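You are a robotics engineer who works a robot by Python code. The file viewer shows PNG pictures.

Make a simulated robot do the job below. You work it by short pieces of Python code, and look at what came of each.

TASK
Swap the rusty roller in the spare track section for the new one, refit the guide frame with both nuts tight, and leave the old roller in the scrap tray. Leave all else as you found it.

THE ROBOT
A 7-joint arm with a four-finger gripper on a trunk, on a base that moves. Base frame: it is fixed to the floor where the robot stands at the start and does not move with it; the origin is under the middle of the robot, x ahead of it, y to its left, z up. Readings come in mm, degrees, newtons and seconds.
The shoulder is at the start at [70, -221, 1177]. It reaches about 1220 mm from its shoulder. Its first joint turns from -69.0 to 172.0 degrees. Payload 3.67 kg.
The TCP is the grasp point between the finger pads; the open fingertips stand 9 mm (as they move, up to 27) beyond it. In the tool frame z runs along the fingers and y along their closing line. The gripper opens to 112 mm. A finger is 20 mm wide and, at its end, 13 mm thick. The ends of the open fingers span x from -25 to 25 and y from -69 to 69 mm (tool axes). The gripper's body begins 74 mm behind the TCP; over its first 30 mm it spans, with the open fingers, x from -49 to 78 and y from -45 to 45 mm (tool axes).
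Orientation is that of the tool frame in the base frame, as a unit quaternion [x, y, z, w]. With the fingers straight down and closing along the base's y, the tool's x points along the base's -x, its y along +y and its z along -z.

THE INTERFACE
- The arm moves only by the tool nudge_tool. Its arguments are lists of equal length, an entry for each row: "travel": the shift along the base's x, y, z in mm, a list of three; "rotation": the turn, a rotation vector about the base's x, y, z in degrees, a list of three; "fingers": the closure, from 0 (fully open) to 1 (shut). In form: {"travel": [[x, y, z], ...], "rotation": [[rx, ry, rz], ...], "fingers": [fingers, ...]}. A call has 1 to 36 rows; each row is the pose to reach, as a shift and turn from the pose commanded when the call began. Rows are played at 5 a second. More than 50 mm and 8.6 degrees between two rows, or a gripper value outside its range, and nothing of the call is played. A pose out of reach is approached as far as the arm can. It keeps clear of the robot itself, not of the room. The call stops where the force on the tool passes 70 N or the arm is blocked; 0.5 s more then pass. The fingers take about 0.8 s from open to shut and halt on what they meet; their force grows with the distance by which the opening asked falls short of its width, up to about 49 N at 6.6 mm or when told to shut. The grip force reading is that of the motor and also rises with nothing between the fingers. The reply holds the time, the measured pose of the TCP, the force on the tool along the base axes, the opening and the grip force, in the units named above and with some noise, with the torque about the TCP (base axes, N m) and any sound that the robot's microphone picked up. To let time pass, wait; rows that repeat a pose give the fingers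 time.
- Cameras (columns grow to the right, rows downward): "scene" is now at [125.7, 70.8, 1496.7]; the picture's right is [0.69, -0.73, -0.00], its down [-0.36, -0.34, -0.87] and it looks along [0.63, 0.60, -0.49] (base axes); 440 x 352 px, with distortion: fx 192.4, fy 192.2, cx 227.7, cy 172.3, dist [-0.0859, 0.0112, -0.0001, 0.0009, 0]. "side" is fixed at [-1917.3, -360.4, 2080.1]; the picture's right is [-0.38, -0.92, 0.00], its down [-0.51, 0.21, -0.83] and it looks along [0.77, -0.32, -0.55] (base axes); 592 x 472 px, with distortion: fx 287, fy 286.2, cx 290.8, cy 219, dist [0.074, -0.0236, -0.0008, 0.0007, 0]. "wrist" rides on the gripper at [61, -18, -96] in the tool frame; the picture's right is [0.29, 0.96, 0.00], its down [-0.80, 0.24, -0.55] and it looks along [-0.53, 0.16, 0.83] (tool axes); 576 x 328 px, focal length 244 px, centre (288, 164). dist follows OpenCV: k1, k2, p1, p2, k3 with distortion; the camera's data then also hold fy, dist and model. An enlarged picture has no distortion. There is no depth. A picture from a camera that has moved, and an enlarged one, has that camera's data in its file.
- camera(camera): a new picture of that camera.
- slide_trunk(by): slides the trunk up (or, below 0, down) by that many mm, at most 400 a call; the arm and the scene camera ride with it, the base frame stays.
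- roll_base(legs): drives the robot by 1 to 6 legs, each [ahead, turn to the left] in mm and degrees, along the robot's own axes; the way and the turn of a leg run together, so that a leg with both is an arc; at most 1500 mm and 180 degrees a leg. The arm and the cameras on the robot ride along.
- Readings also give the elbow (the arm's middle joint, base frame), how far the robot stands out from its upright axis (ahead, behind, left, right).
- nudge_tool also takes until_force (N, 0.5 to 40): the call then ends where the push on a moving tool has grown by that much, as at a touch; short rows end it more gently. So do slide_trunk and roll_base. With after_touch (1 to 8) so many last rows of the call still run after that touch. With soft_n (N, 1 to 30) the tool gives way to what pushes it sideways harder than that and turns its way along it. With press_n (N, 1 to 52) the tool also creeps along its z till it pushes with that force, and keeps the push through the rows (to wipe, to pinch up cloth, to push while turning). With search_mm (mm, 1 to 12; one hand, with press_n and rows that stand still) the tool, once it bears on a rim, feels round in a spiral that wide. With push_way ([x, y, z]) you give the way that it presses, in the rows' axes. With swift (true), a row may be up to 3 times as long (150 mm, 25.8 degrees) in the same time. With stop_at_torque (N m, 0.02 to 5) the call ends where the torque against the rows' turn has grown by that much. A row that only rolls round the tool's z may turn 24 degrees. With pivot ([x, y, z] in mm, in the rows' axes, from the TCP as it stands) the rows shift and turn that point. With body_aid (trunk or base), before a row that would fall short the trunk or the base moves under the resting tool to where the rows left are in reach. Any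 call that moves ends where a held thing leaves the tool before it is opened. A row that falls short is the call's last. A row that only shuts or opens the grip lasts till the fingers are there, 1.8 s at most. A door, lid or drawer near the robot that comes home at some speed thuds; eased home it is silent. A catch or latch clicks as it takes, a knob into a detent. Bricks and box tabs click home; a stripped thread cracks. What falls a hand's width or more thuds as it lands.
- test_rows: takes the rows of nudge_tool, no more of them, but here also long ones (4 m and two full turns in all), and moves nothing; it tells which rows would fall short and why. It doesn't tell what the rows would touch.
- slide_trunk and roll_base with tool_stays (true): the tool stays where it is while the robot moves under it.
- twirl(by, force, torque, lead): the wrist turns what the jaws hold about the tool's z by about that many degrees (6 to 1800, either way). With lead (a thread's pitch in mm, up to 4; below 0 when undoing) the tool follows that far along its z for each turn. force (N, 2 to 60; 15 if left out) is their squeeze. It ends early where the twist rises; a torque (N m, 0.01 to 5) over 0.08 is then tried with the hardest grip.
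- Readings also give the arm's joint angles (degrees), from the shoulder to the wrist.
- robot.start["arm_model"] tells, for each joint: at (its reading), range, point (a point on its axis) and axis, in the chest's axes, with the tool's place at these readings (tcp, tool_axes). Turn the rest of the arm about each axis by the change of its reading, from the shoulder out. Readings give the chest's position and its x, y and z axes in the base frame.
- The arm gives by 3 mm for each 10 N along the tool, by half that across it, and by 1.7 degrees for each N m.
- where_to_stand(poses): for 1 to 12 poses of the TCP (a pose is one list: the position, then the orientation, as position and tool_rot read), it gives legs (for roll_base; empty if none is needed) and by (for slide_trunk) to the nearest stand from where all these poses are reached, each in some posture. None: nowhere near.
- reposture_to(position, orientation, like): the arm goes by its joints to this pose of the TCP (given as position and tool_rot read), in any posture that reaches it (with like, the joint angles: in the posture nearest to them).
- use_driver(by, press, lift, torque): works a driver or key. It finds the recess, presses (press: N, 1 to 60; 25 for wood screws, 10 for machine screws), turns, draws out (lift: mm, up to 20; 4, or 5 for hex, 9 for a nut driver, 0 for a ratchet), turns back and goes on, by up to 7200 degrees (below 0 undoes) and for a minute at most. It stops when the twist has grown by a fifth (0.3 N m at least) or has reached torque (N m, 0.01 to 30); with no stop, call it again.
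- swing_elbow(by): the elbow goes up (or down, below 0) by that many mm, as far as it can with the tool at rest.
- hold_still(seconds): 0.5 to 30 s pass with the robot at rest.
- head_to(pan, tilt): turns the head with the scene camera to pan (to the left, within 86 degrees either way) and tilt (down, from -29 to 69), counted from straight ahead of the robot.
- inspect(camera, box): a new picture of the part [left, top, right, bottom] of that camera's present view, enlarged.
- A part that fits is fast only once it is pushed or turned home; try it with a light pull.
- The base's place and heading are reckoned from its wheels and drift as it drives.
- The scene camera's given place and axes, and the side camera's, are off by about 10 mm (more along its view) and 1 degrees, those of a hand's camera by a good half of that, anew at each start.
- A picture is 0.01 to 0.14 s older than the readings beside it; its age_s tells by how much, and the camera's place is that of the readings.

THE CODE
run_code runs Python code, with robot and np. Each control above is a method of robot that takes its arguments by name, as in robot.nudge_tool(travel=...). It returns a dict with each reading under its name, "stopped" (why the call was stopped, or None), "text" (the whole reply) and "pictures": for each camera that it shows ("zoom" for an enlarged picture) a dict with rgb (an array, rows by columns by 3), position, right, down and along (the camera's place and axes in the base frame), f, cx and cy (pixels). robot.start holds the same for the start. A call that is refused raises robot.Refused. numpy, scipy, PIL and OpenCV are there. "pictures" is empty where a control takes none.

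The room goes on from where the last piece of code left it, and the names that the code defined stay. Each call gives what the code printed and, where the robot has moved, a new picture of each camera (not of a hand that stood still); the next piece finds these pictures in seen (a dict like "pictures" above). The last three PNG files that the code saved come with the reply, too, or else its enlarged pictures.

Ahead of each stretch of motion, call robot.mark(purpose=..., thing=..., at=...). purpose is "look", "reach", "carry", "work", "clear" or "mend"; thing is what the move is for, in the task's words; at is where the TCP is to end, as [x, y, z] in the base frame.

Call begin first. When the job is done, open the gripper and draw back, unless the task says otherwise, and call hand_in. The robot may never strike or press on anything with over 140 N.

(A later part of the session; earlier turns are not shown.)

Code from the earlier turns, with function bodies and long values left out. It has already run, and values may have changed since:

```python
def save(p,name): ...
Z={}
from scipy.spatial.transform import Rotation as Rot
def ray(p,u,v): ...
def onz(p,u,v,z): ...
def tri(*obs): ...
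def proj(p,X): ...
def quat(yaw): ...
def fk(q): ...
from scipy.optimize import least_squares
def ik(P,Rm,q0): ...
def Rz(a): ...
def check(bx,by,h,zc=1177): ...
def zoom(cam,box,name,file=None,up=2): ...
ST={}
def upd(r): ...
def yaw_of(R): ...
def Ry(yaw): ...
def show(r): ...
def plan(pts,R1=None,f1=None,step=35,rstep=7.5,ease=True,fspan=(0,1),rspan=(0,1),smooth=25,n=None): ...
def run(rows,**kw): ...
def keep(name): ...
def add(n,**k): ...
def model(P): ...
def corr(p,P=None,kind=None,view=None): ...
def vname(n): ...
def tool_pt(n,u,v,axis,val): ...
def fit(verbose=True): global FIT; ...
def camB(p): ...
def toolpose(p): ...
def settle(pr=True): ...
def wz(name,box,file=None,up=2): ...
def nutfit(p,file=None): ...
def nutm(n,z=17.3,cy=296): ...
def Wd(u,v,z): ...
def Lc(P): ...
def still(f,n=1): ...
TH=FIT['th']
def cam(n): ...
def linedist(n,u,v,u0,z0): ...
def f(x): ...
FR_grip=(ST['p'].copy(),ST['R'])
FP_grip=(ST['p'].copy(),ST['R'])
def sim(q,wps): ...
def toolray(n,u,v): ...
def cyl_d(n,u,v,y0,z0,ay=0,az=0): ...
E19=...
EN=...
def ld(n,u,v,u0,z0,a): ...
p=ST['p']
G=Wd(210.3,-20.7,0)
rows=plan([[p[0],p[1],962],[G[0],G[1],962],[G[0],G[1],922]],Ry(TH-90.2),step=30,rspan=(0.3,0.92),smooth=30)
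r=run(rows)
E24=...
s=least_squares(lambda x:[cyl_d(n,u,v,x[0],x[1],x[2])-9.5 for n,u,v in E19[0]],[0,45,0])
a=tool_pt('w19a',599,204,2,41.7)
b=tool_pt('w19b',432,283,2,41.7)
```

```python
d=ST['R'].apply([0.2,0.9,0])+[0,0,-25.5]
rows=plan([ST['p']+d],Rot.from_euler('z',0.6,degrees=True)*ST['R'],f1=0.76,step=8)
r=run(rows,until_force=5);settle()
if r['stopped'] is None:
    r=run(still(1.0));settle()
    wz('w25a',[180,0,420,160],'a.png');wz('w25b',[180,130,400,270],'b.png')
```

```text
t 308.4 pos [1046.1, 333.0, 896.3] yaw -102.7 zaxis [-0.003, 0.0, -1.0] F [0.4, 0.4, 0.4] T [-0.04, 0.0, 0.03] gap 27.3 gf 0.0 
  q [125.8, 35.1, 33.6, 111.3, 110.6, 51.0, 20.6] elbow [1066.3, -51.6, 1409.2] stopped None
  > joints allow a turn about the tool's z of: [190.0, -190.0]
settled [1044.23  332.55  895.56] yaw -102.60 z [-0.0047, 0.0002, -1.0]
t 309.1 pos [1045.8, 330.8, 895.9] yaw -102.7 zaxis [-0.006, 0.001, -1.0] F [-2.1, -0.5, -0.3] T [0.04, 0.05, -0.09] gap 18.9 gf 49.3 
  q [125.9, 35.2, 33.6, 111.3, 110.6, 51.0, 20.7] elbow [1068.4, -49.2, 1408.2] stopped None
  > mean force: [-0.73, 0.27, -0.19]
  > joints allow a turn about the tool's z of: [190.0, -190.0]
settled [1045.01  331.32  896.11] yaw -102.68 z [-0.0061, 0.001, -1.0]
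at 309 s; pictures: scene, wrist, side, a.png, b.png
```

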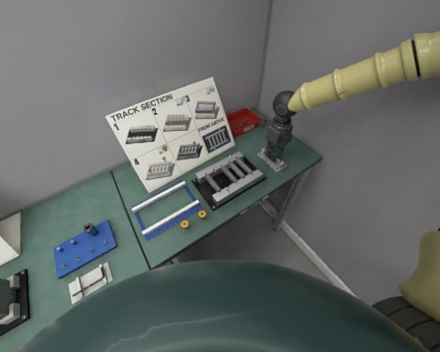

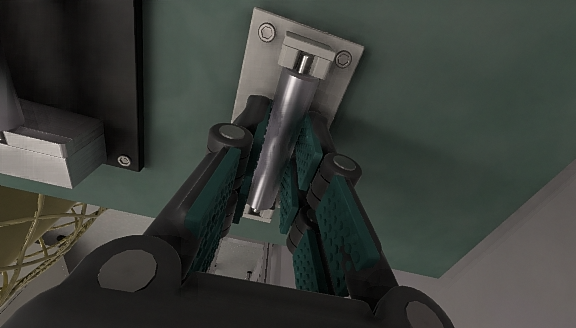

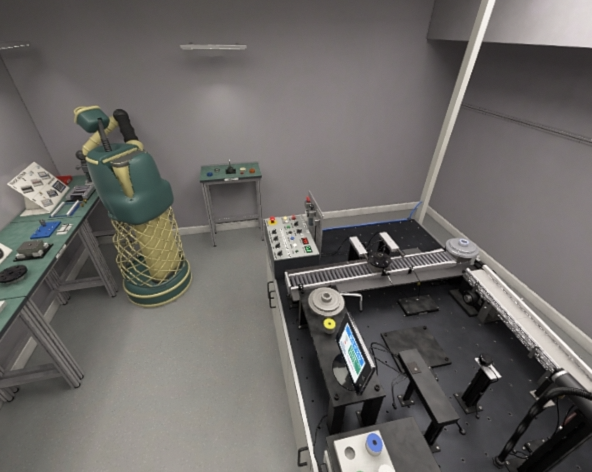

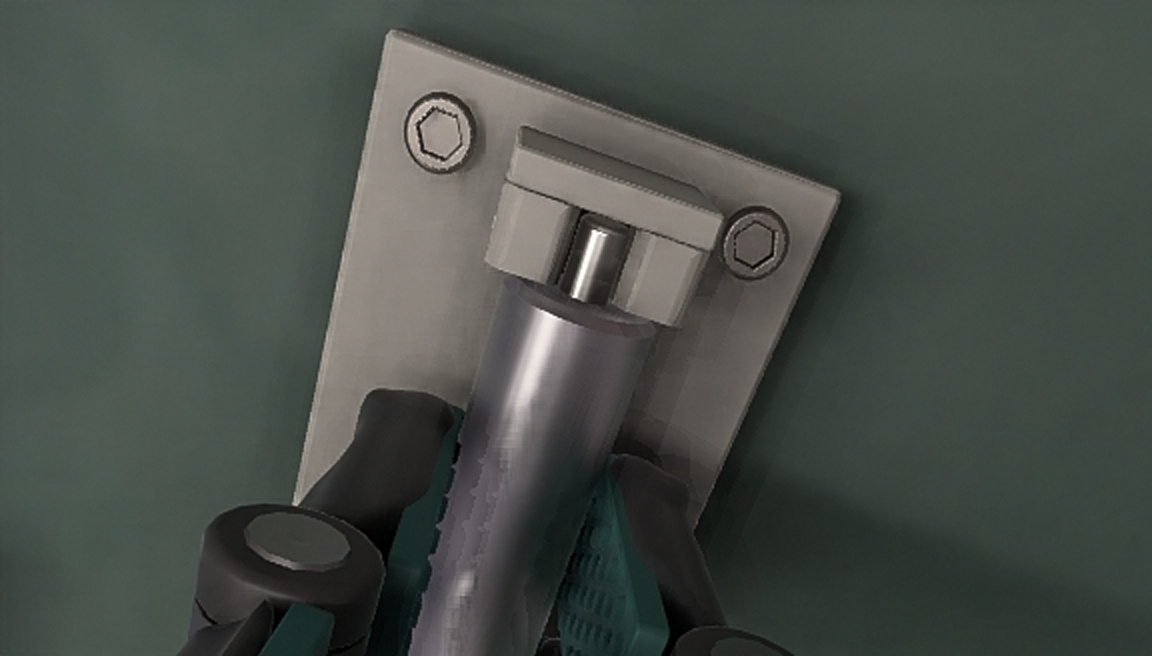

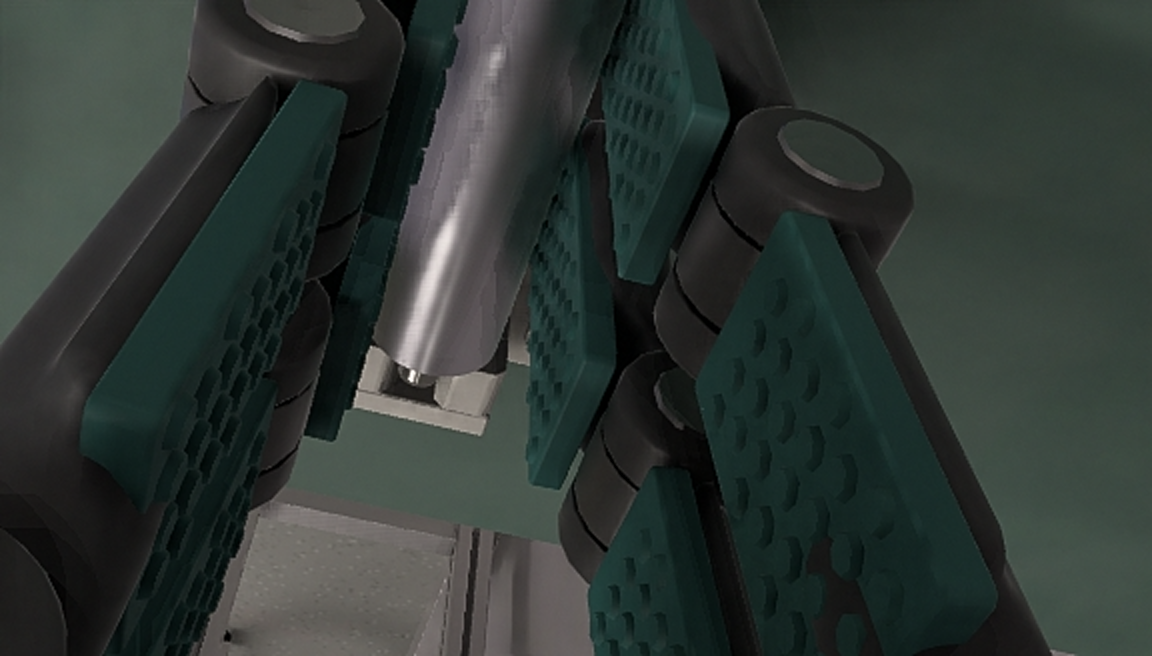

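```python
a=tool_pt('w25a',605,229,2,18.3);b=tool_pt('w22a',598,243,2,18.3);print(a,b,tool_pt('w25b',413,385,2,18.3),tool_pt('w22b',411,386,2,18.3))
p=ST['p'];G=Wd(-36.3,-0.5,0)
robot.mark(purpose='carry',thing='new roller',at=[G[0],G[1],908.3])
rows=plan([[p[0],p[1],950],[G[0],G[1],952],[G[0],G[1],922]],Ry(TH-90),step=24,rspan=(0.3,0.9),smooth=22)
print(len(rows['travel']),robot.test_rows(**rows)['text'])
r=run(rows);settle();print(Lc(ST['p']))
wz('w26a',[180,0,420,160],'a.png')
wz('w26b',[180,130,400,270],'b.png')
zoom('scene',[195,150,255,205],'s26t','c.png');
```

```text
[52.03 -0.49 18.3 ] [50.44 -0.74 18.3 ] [-50.5   -0.51  18.3 ] [-50.78  -0.74  18.3 ]
18 every row is in reach
t 313.1 pos [811.7, 408.2, 923.0] yaw -102.2 zaxis [0.0, 0.0, -1.0] F [-0.1, 0.5, -1.1] T [-0.01, 0.02, 0.03] gap 18.9 gf 49.3 
  q [128.7, 15.2, 42.7, 121.4, 112.8, 44.9, 46.5] elbow [979.4, 100.6, 1473.7] stopped None
  > joints allow a turn about the tool's z of: [160.0, -220.0]
settled [812.05 407.52 921.66] yaw -102.21 z [0.0002, -0.0025, -1.0]
[-33.51   2.01 921.66]
at 313 s; pictures: scene, wrist, side, a.png, b.png, c.png
```

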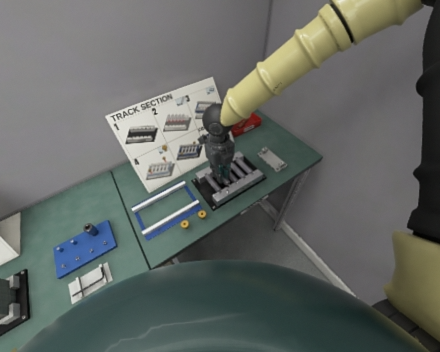

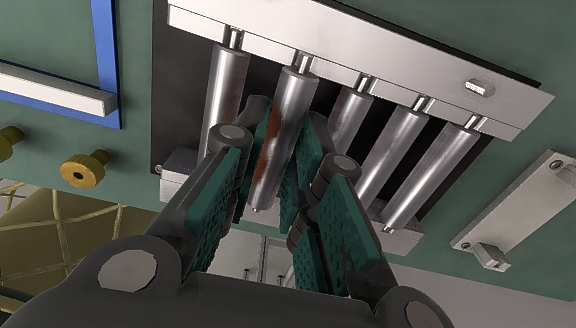

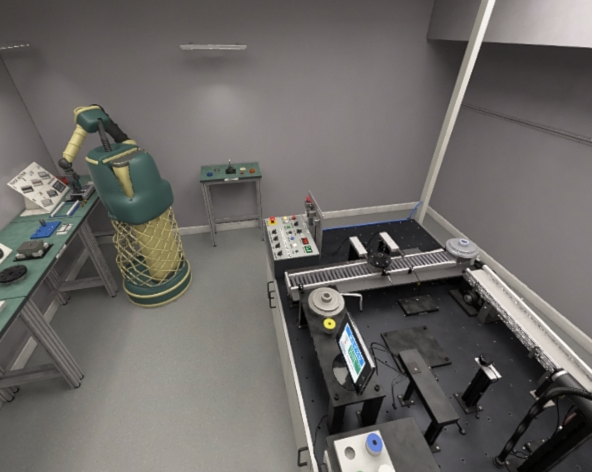

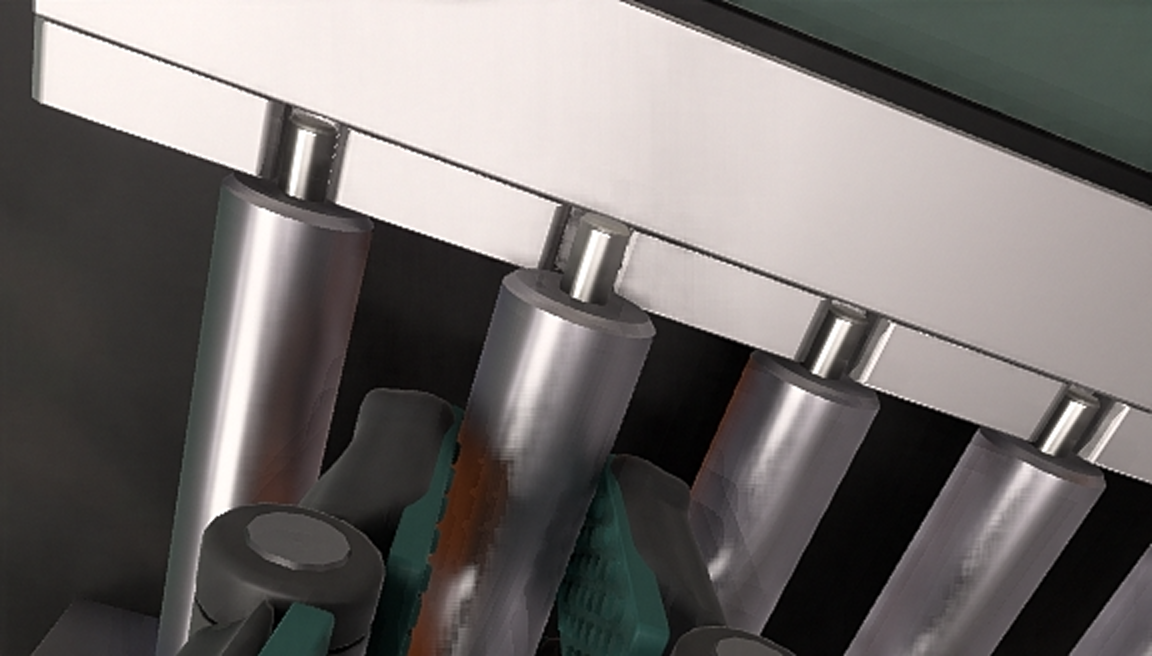

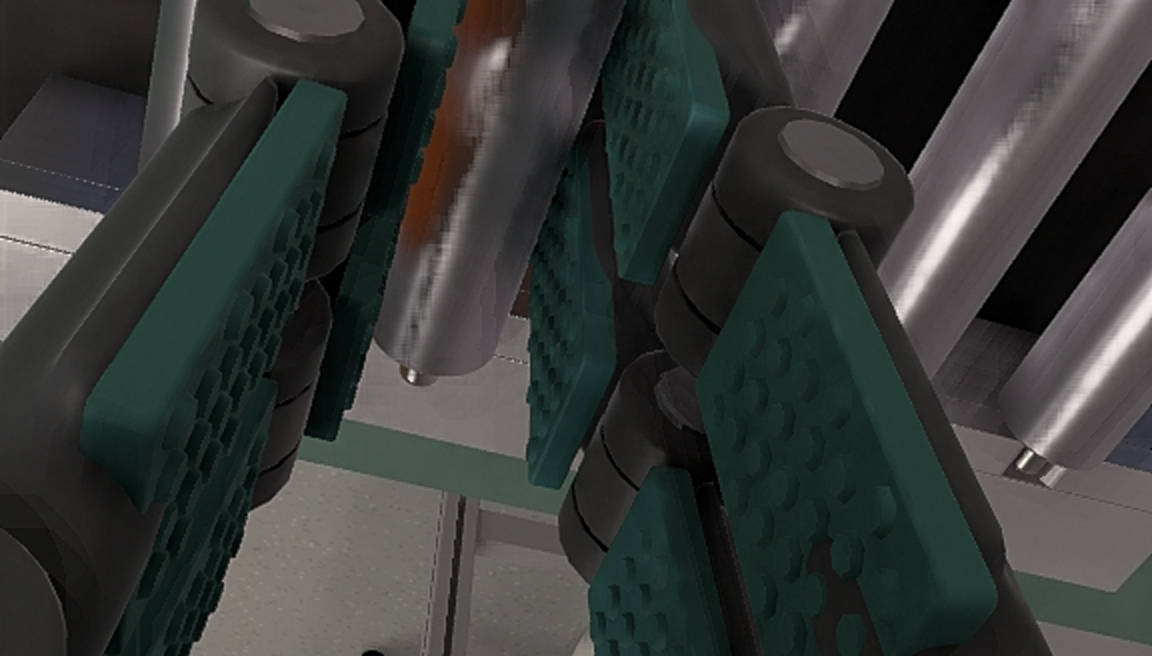

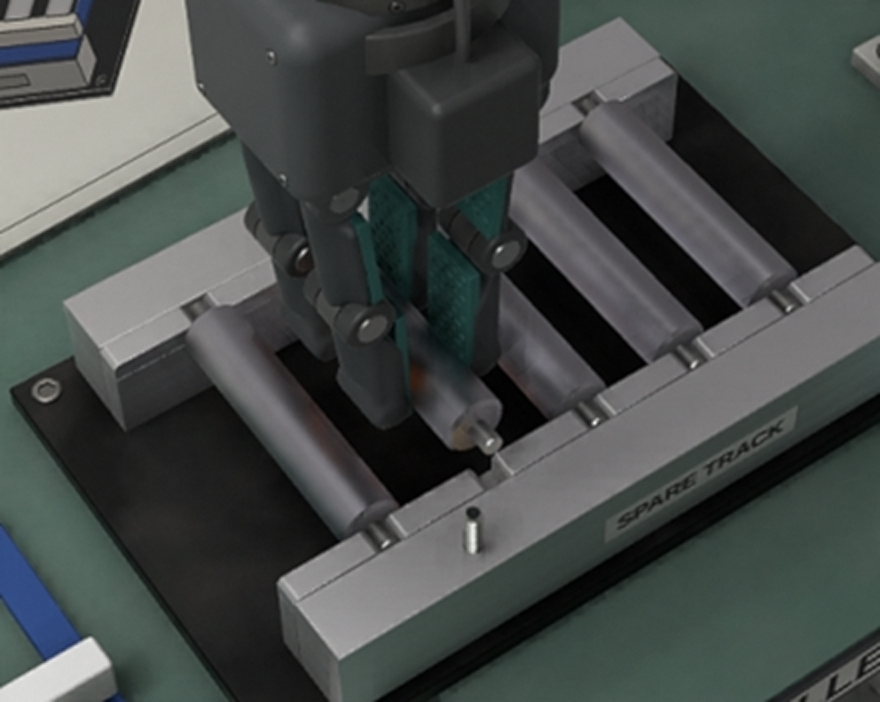

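```python
def relpose(obs,ref,x0=None):
    # ref: 3D points in a reference tool frame; obs: (picture,u,v). returns shift and yaw (tool axes) of these points now
    def f(x):
        R=Rot.from_rotvec([0,0,x[3]],degrees=True);out=[]
        for X,(n,u,v) in zip(ref,obs):
            o,d=toolray(n,u,v);Y=R.apply(X)+x[:3];w=Y-o;out.append(w-d*(w@d))
        return np.ravel(out)
    s=least_squares(f,np.zeros(4) if x0 is None else x0);return s.x,np.abs(s.fun).max()
refpx=[('w19a',339,108),('w19a',842,290),('w19a',1066,368),('w19a',295,85),('w19a',370,112),('w19a',568,183),('w19a',638,208),('w19a',77,87),('w19b',1021,428)]
ref=[tool_pt(*q,2,41.5) for q in refpx]
now=[('w26a',313,125),('w26a',848,316),('w26a',1081,398),('w26a',270,99),('w26a',350,128),('w26a',560,205),('w26a',636,232),('w26a',38,100),('w26b',1031,476)]
x,e=relpose(now,ref);print(x,e)
R_=Rot.from_rotvec([0,0,x[3]],degrees=True)
slotc=R_.apply([0.25,0.45,44.7])+x[:3];print('slot centre',slotc)
print('roller',tool_pt('w26a',605,229,2,18.3),tool_pt('w26b',413,385,2,18.3))
# what the old roller's seat looked like when gripped
old=[('w21a',288,135),('w21a',878,336),('w21a',1137,427),('w21a',237,109),('w21a',325,141),('w21a',558,221),('w21a',643,250)]
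x2,e2=relpose(old,ref[:7]);print('old',x2,e2,Rot.from_rotvec([0,0,x2[3]],degrees=True).apply([0.25,0.45,44.7])+x2[:3])
```

```text
[-1.42 -0.98 -9.49  0.1 ] 0.36937611921089797
slot centre [-1.17 -0.53 35.21]
roller [52.03 -0.49 18.3 ] [-50.5   -0.51  18.3 ]
old [ -1.16  -0.97 -23.03  -0.42] 0.3348435625558288 [-0.9  -0.52 21.67]
at 313 s; pictures: none, as the robot has not moved
```

```python
p=ST['p'];d=ST['R'].apply([-2.25,0,0]);d[2]=0
tr=[d*.5+[0,0,-1],d+[0,0,-2.5],d+[0,0,-4]]+[d+[0,0,-z] for z in np.arange(5.5,18.6,1.3)]
rows=dict(travel=np.round(tr,2).tolist(),rotation=[[0,0,0]]*len(tr),fingers=[1.0]*len(tr))
r=run(rows,until_force=4);settle();print(Lc(ST['p']))
wz('w27a',[180,0,420,160],'a.png')
wz('w27b',[180,130,400,270],'b.png')
zoom('scene',[195,150,255,205],'s27t','c.png');
```

```text
t 316.3 pos [809.7, 405.0, 907.8] yaw -102.3 zaxis [-0.0, -0.003, -1.0] F [-1.3, 0.8, 0.5] T [-0.03, 0.03, -0.1] gap 18.9 gf 48.7 
  q [127.7, 14.5, 41.7, 121.6, 111.3, 43.5, 47.9] elbow [978.4, 109.8, 1469.5] stopped stopped in row 14: the force on the tool changed by as much as was asked; the commanded pose now lies on the row's line, as far along as the tool got
  > joints allow a turn about the tool's z of: [160.0, -220.0]
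  > stopped in row 14: the force on the tool changed by as much as was asked; the commanded pose now lies on the row's line, as far along as the tool got
settled [808.04 404.88 905.47] yaw -102.24 z [-0.0025, -0.0028, -1.0]
[-36.86  -1.43 905.47]
at 316 s; pictures: scene, wrist, side, a.png, b.png, c.png
```

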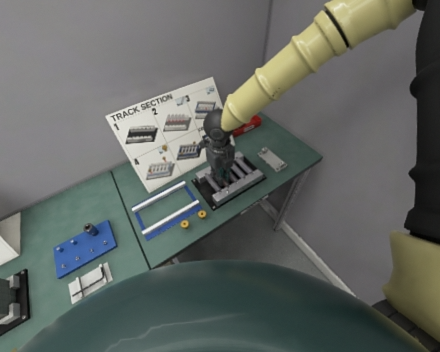

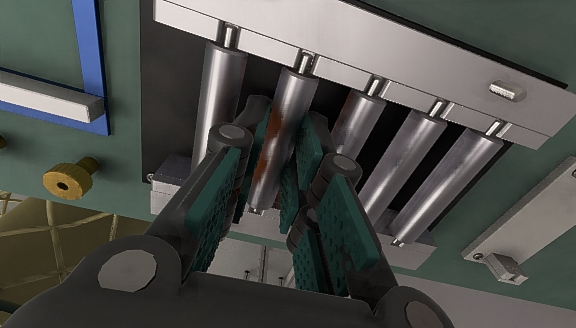

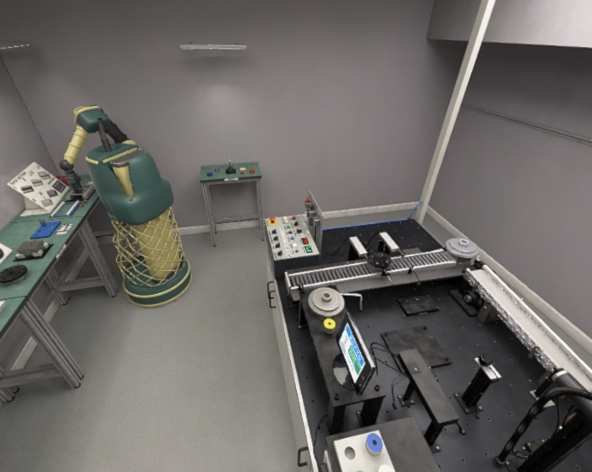

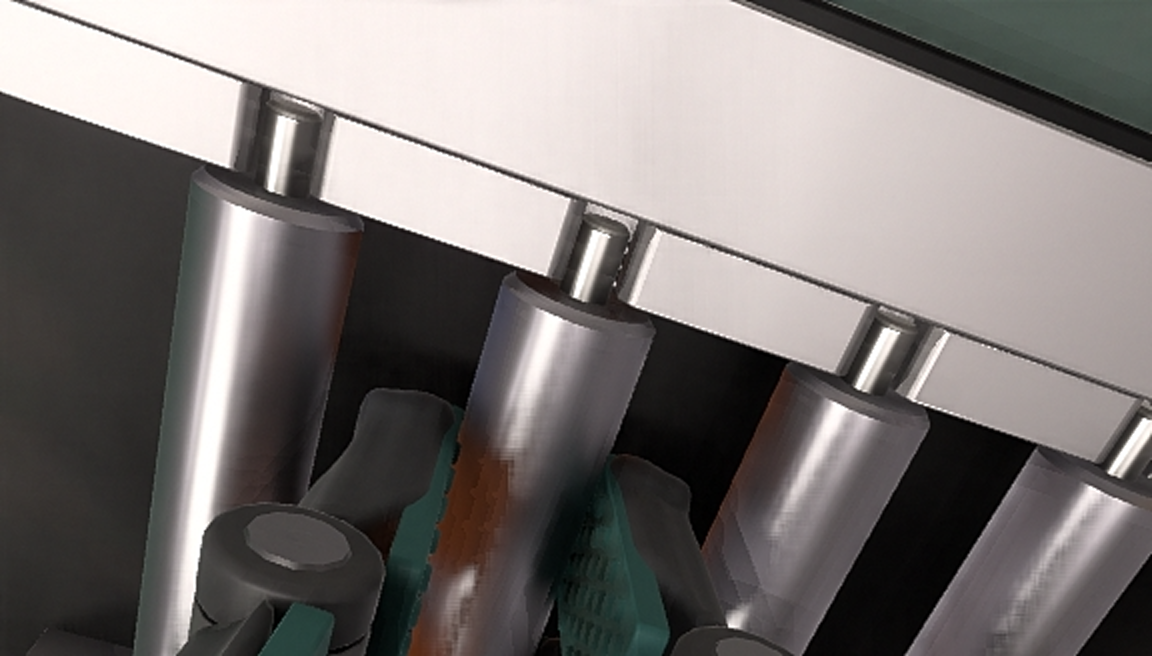

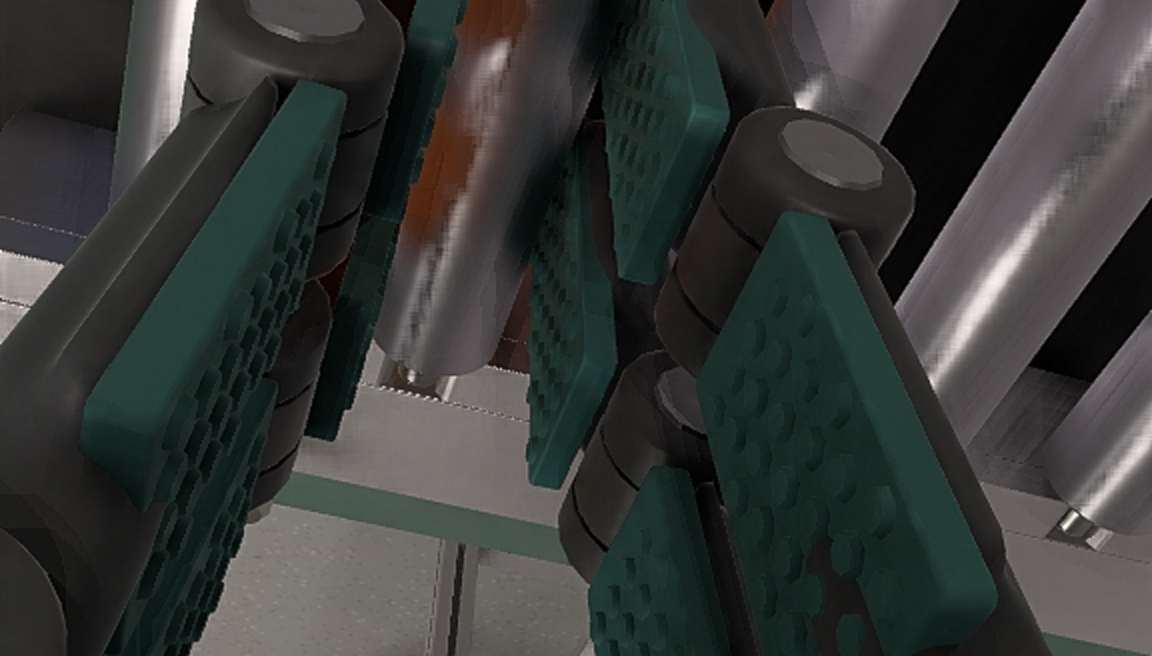

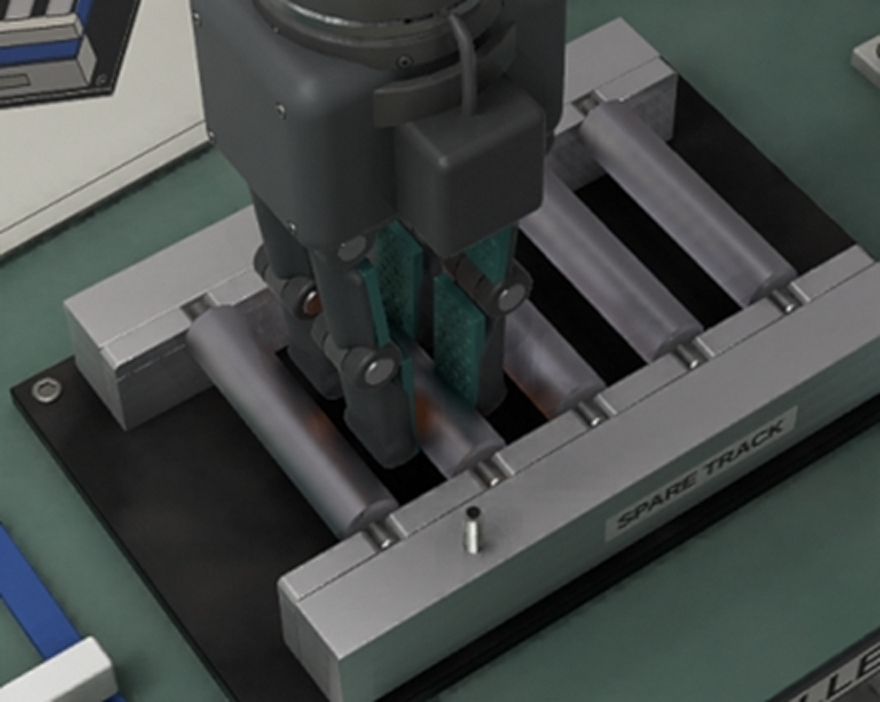

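```python
robot.mark(purpose='clear',thing='new roller',at=(ST['p']+[0,0,45]).tolist())
r=run(still(0.797));settle()
p=ST['p'];G=FP_grip[0]
robot.mark(purpose='reach',thing='guide frame',at=G.tolist())
rows=plan([[p[0],p[1],960],[G[0],G[1],960],[G[0],G[1],904]],Ry(-12.5),f1=0.74,fspan=(0.3,0.7),step=26,rspan=(0.15,0.85),smooth=24)
print(len(rows['travel']),robot.test_rows(**rows)['text'])
r=run(rows);settle();print(Lc(ST['p']))
wz('w28a',[200,0,440,160],'a.png');W28=settle(False)
zoom('scene',[195,145,268,210],'s28t','c.png');
```

```text
t 316.8 pos [809.7, 404.9, 907.7] yaw -102.3 zaxis [0.006, 0.005, -1.0] F [0.0, -0.7, 0.3] T [0.02, -0.02, -0.01] gap 22.4 gf 0.0 
  q [128.0, 14.3, 41.5, 121.9, 110.7, 43.1, 48.6] elbow [977.7, 110.6, 1472.2] stopped None
  > mean force: [-0.55, -0.04, 0.35]
  > joints allow a turn about the tool's z of: [160.0, -220.0]
settled [808.18 404.72 906.51] yaw -102.43 z [0.0042, 0.0049, -1.0]
23 every row is in reach
t 321.9 pos [595.1, 429.5, 904.4] yaw -12.1 zaxis [0.006, -0.003, -1.0] F [-0.5, 0.6, -0.4] T [0.01, 0.01, -0.03] gap 28.4 gf 0.2 
  q [118.8, 1.5, 61.1, 123.7, 102.4, 52.6, -13.5] elbow [923.4, 228.1, 1414.1] stopped None
  > joints allow a turn about the tool's z of: [170.0, -160.0]
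settled [593.5  430.27 903.7 ] yaw -12.06 z [0.0049, -0.0012, -1.0]
[-251.79  -23.26  903.7 ]
at 322 s; pictures: scene, wrist, side, a.png, c.png
```

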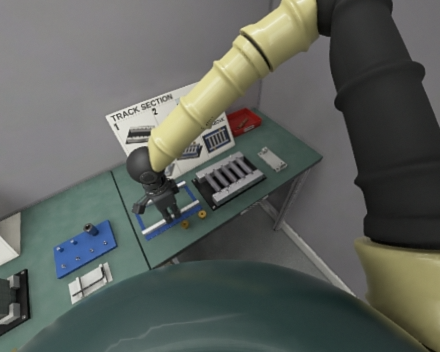

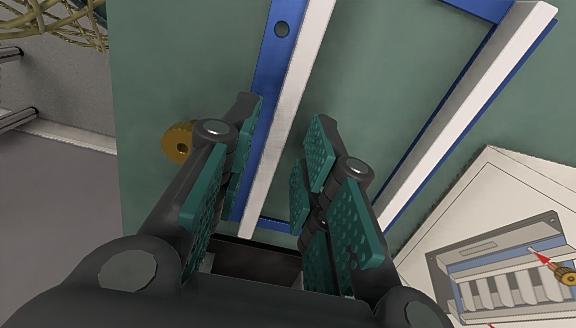

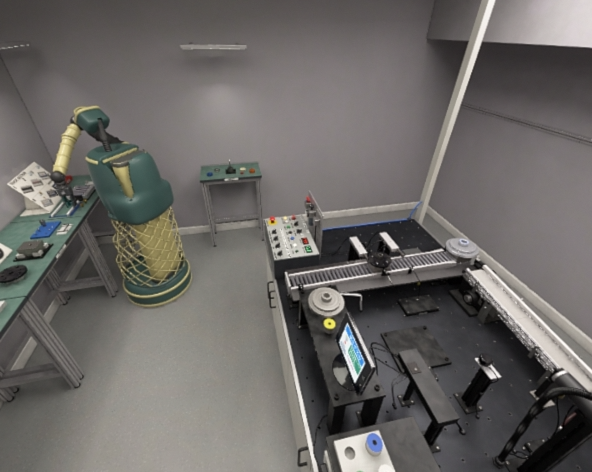

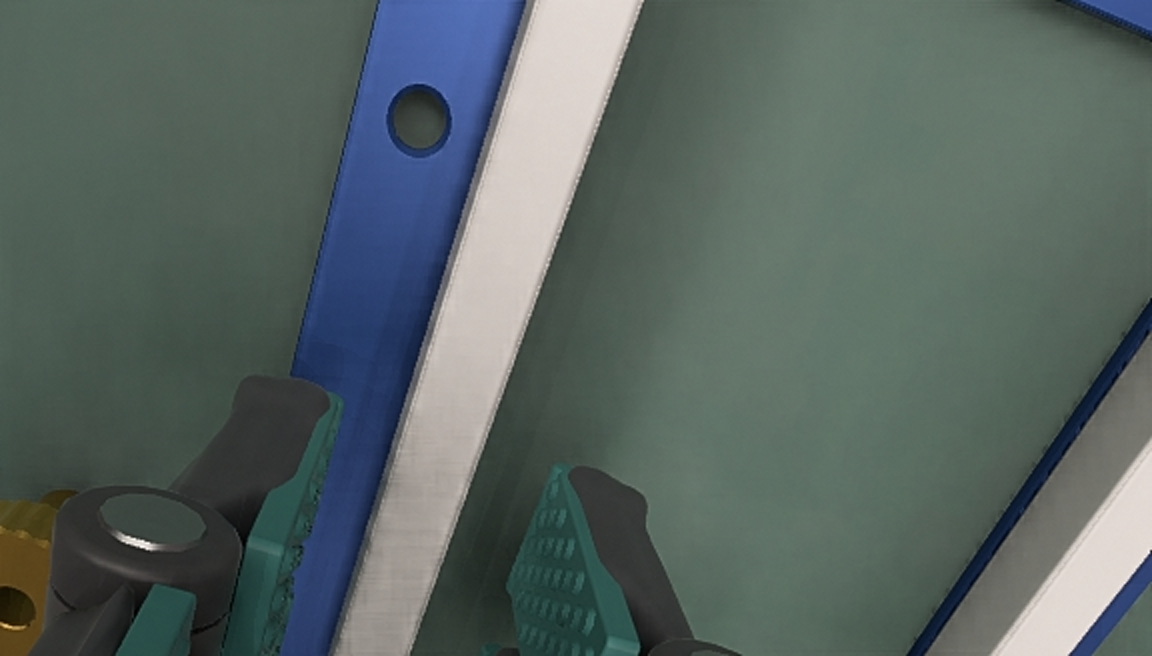

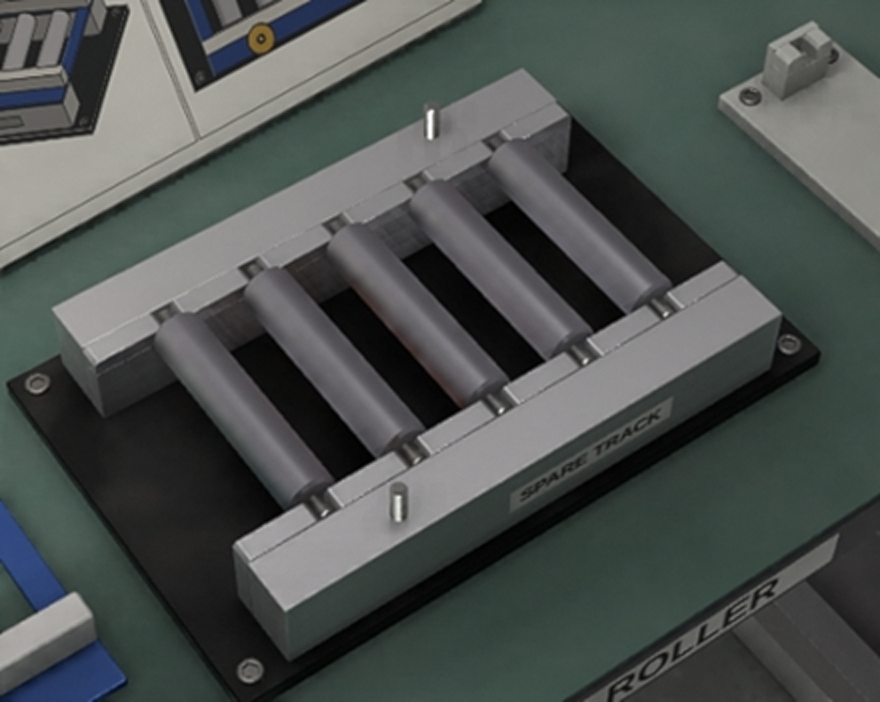

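```python
wz('w28c',[440,0,576,90],'a.png');wz('w28d',[200,190,420,290],'b.png');save(Z['w16d'],'c.png')
```

```text
at 322 s; pictures: a.png, b.png, c.png
```

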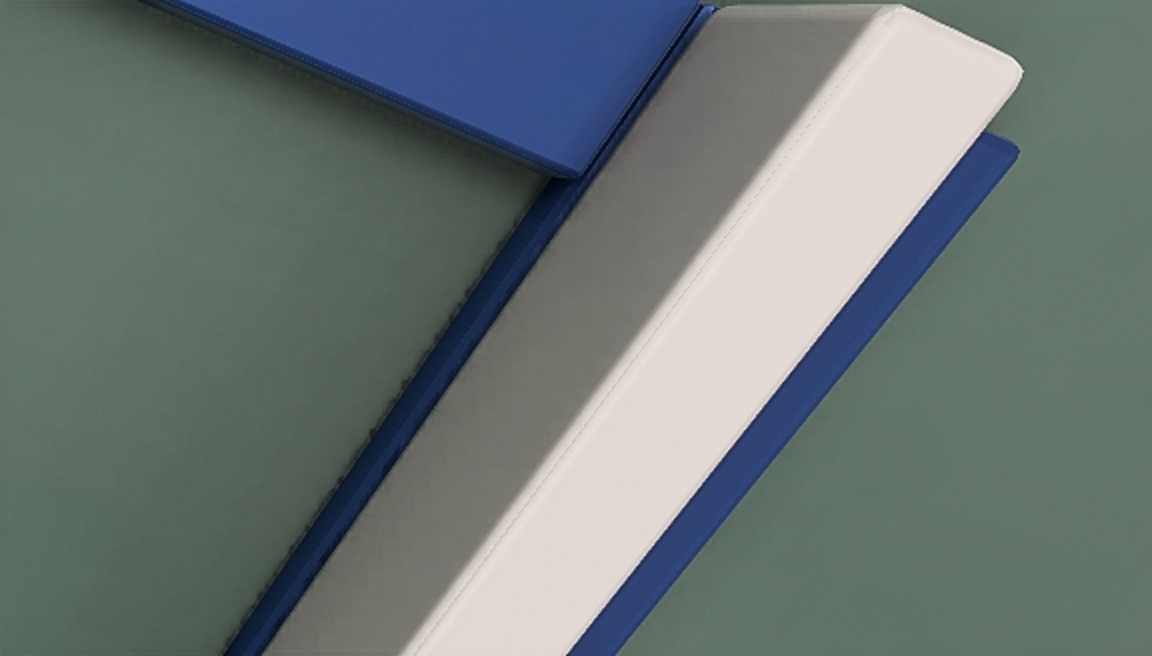

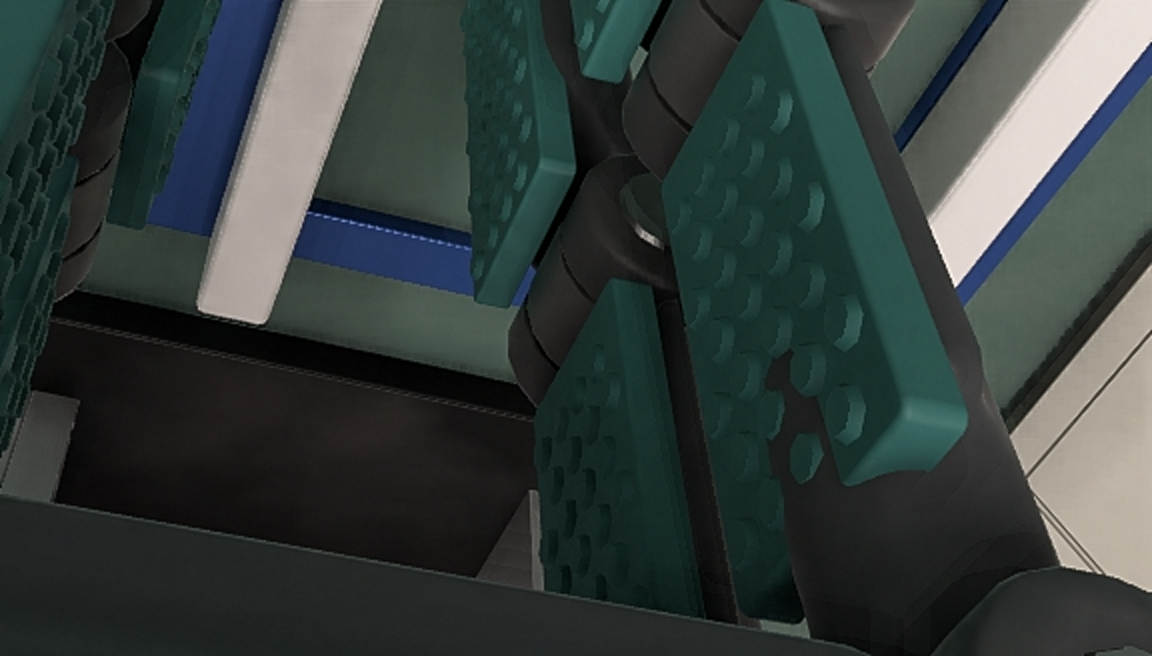

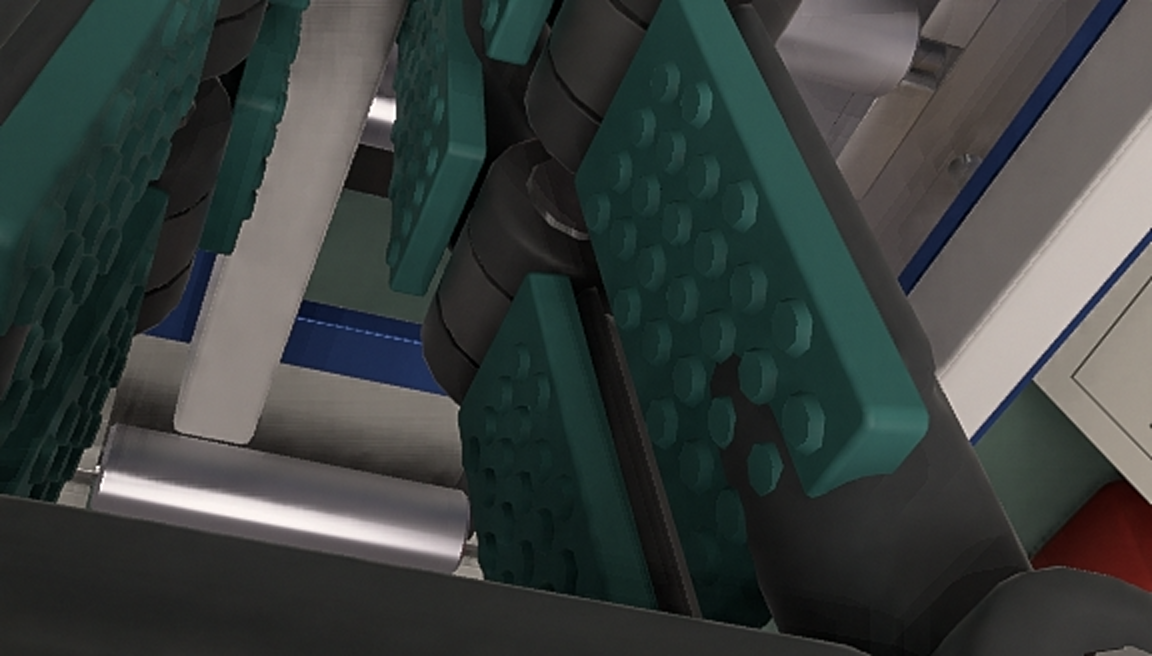

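```python
refF=[tool_pt('w16a',407,143,2,31.5),tool_pt('w16c',778,196,2,31.5),tool_pt('w16c',921,3,2,31.5),tool_pt('w16d',173,432,2,15.5),tool_pt('w16d',250,445,2,15.5)]
print(np.array(refF))
x,e=relpose([('w28a',419,120),('w28c',578,174),('w28c',700,6),('w28d',195,311),('w28d',266,325)],refF);print(x,e)
d=ST['R'].apply(x[:3]);print(d)
if e<1 and abs(x[2]-19.5)<3:
    rows=plan([ST['p']+d+[0,0,0.0]],ST['R']*Rot.from_rotvec([0,0,x[3]],degrees=True),step=7)
    r=run(rows,until_force=5);settle()
    if r['stopped'] is None:
        r=run(still(1.0));settle()
        wz('w29a',[200,0,440,160],'a.png');wz('w29c',[440,0,576,90],'b.png');wz('w29d',[200,190,420,290],'c.png')
```

```text
[[  54.91  -15.19   31.5 ]
 [  93.09   94.92   31.5 ]
 [ 104.     94.89   31.5 ]
 [-102.7    -5.52   15.5 ]
 [-102.29    6.     15.5 ]]
[ 1.4   0.42 20.6   0.63] 0.599297659015722
[ -1.18   0.68 -20.61]
t 323.1 pos [592.9, 431.2, 883.3] yaw -13.0 zaxis [0.004, -0.0, -1.0] F [-0.3, 0.3, -0.9] T [-0.01, 0.0, -0.02] gap 28.4 gf 0.0 
  q [117.5, 0.2, 59.4, 123.2, 100.3, 51.3, -11.3] elbow [919.0, 241.9, 1401.0] stopped None
  > joints allow a turn about the tool's z of: [180.0, -160.0]
settled [593.27 430.18 883.59] yaw -12.97 z [0.0048, -0.0031, -1.0]
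t 323.9 pos [593.0, 431.0, 883.2] yaw -13.0 zaxis [0.002, -0.0, -1.0] F [0.2, 0.4, 0.0] T [0.11, 0.17, 0.0] gap 11.9 gf 48.6 
  q [117.5, 0.3, 59.4, 123.3, 100.3, 51.3, -11.4] elbow [919.0, 241.9, 1401.0] stopped None
  > mean force: [0.02, -0.04, 0.2]
  > joints allow a turn about the tool's z of: [180.0, -160.0]
settled [593.44 429.85 883.58] yaw -12.87 z [0.0046, -0.0024, -1.0]
at 324 s; pictures: scene, wrist, side, a.png, b.png, c.png
```

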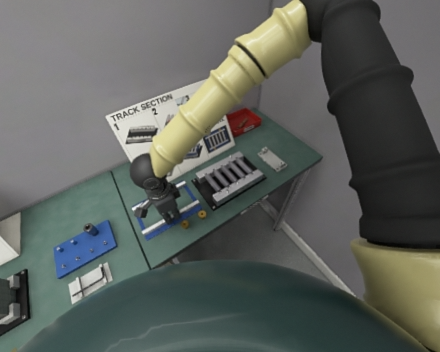

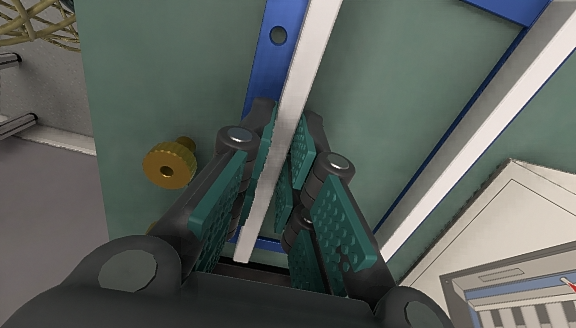

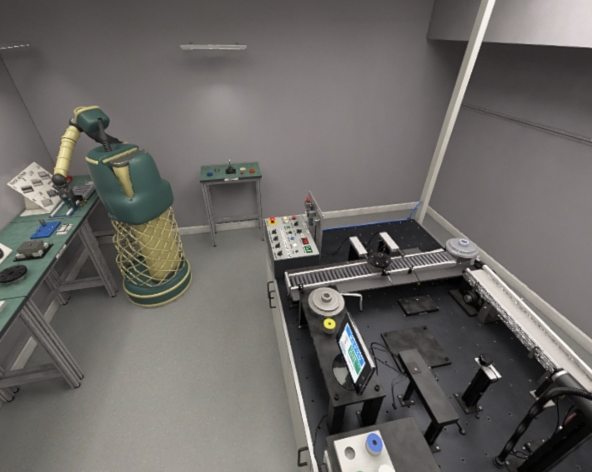

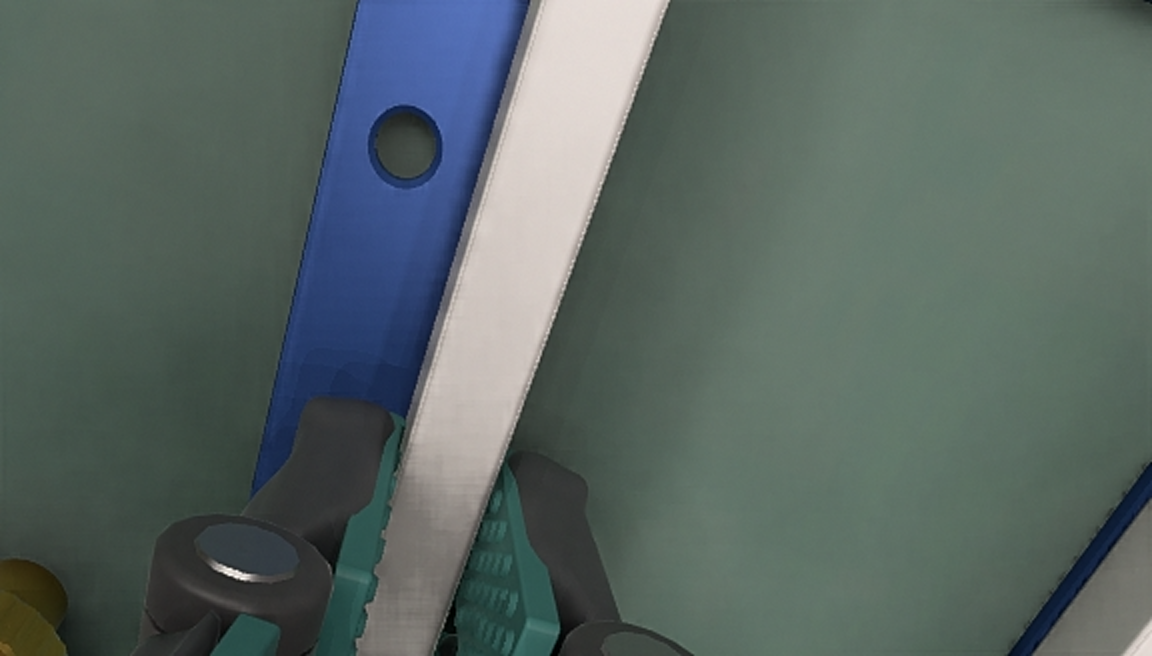

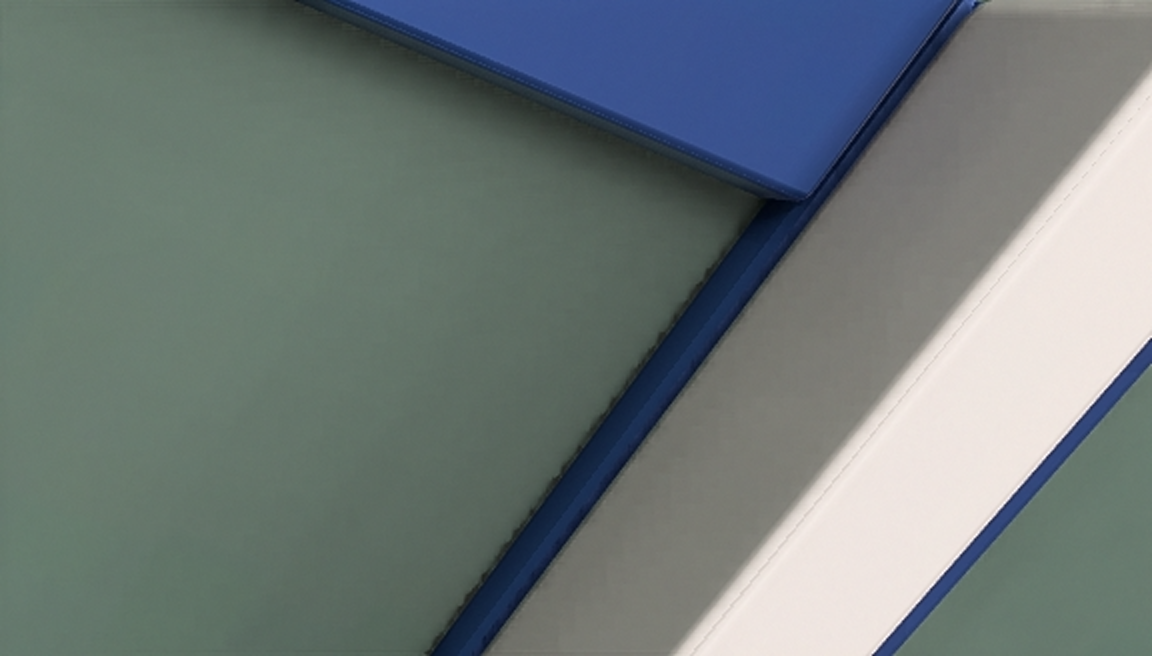

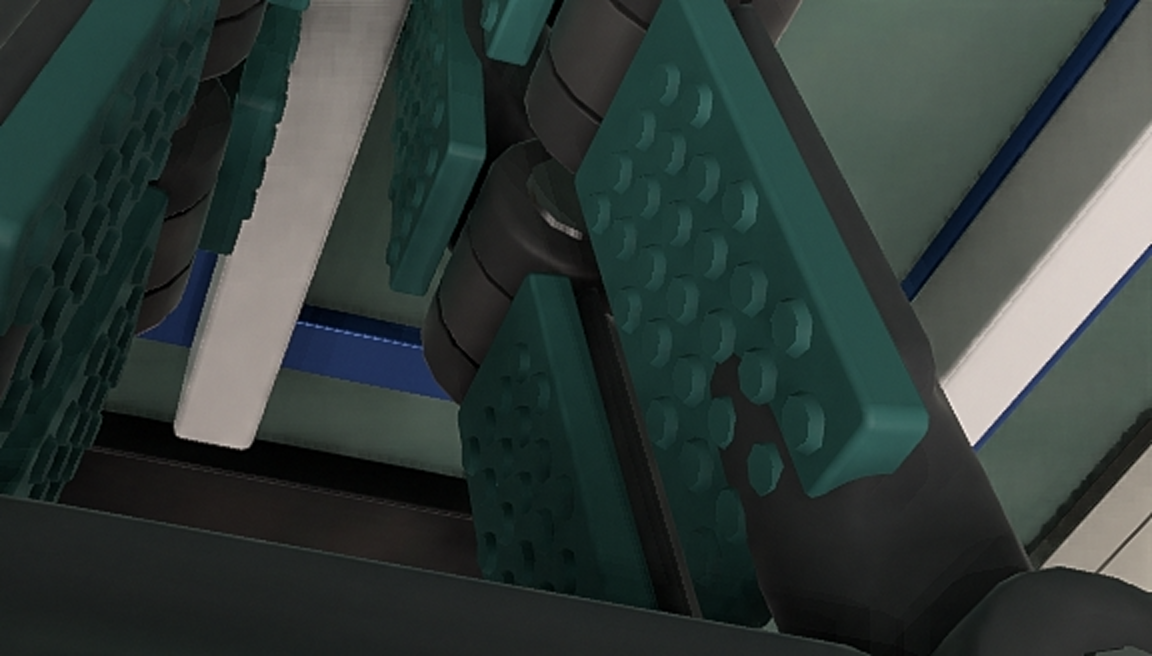

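```python
p=ST['p'];G=FR_grip[0]
robot.mark(purpose='carry',thing='guide frame',at=G.tolist())
rows=plan([[p[0],p[1],956],[G[0],G[1],958],[G[0],G[1],945]],Ry(-12.45),step=24,rspan=(0.15,0.85),smooth=20)
print(len(rows['travel']),robot.test_rows(**rows)['text'])
r=run(rows);settle();print(Lc(ST['p']))
wz('w30a',[200,0,440,160],'a.png');wz('w30c',[440,0,576,90],'b.png');wz('w30d',[200,190,420,290]);W30=settle(False)
zoom('scene',[190,140,270,215],'s30t','c.png');
```

```text
18 every row is in reach
t 327.9 pos [833.6, 351.2, 945.5] yaw -12.5 zaxis [0.002, 0.004, -1.0] F [-0.8, 0.5, -2.1] T [-0.14, -0.02, 0.01] gap 11.9 gf 48.6 
  q [122.9, 30.6, 52.1, 127.4, 102.6, 58.5, -39.7] elbow [1059.3, 0.0, 1411.5] stopped None
  > joints allow a turn about the tool's z of: [260.0, -130.0]
settled [833.17 349.49 946.66] yaw -12.45 z [0.0021, 0.0045, -1.0]
[ -0.29 -50.04 946.66]
at 328 s; pictures: scene, wrist, side, a.png, b.png, c.png
```

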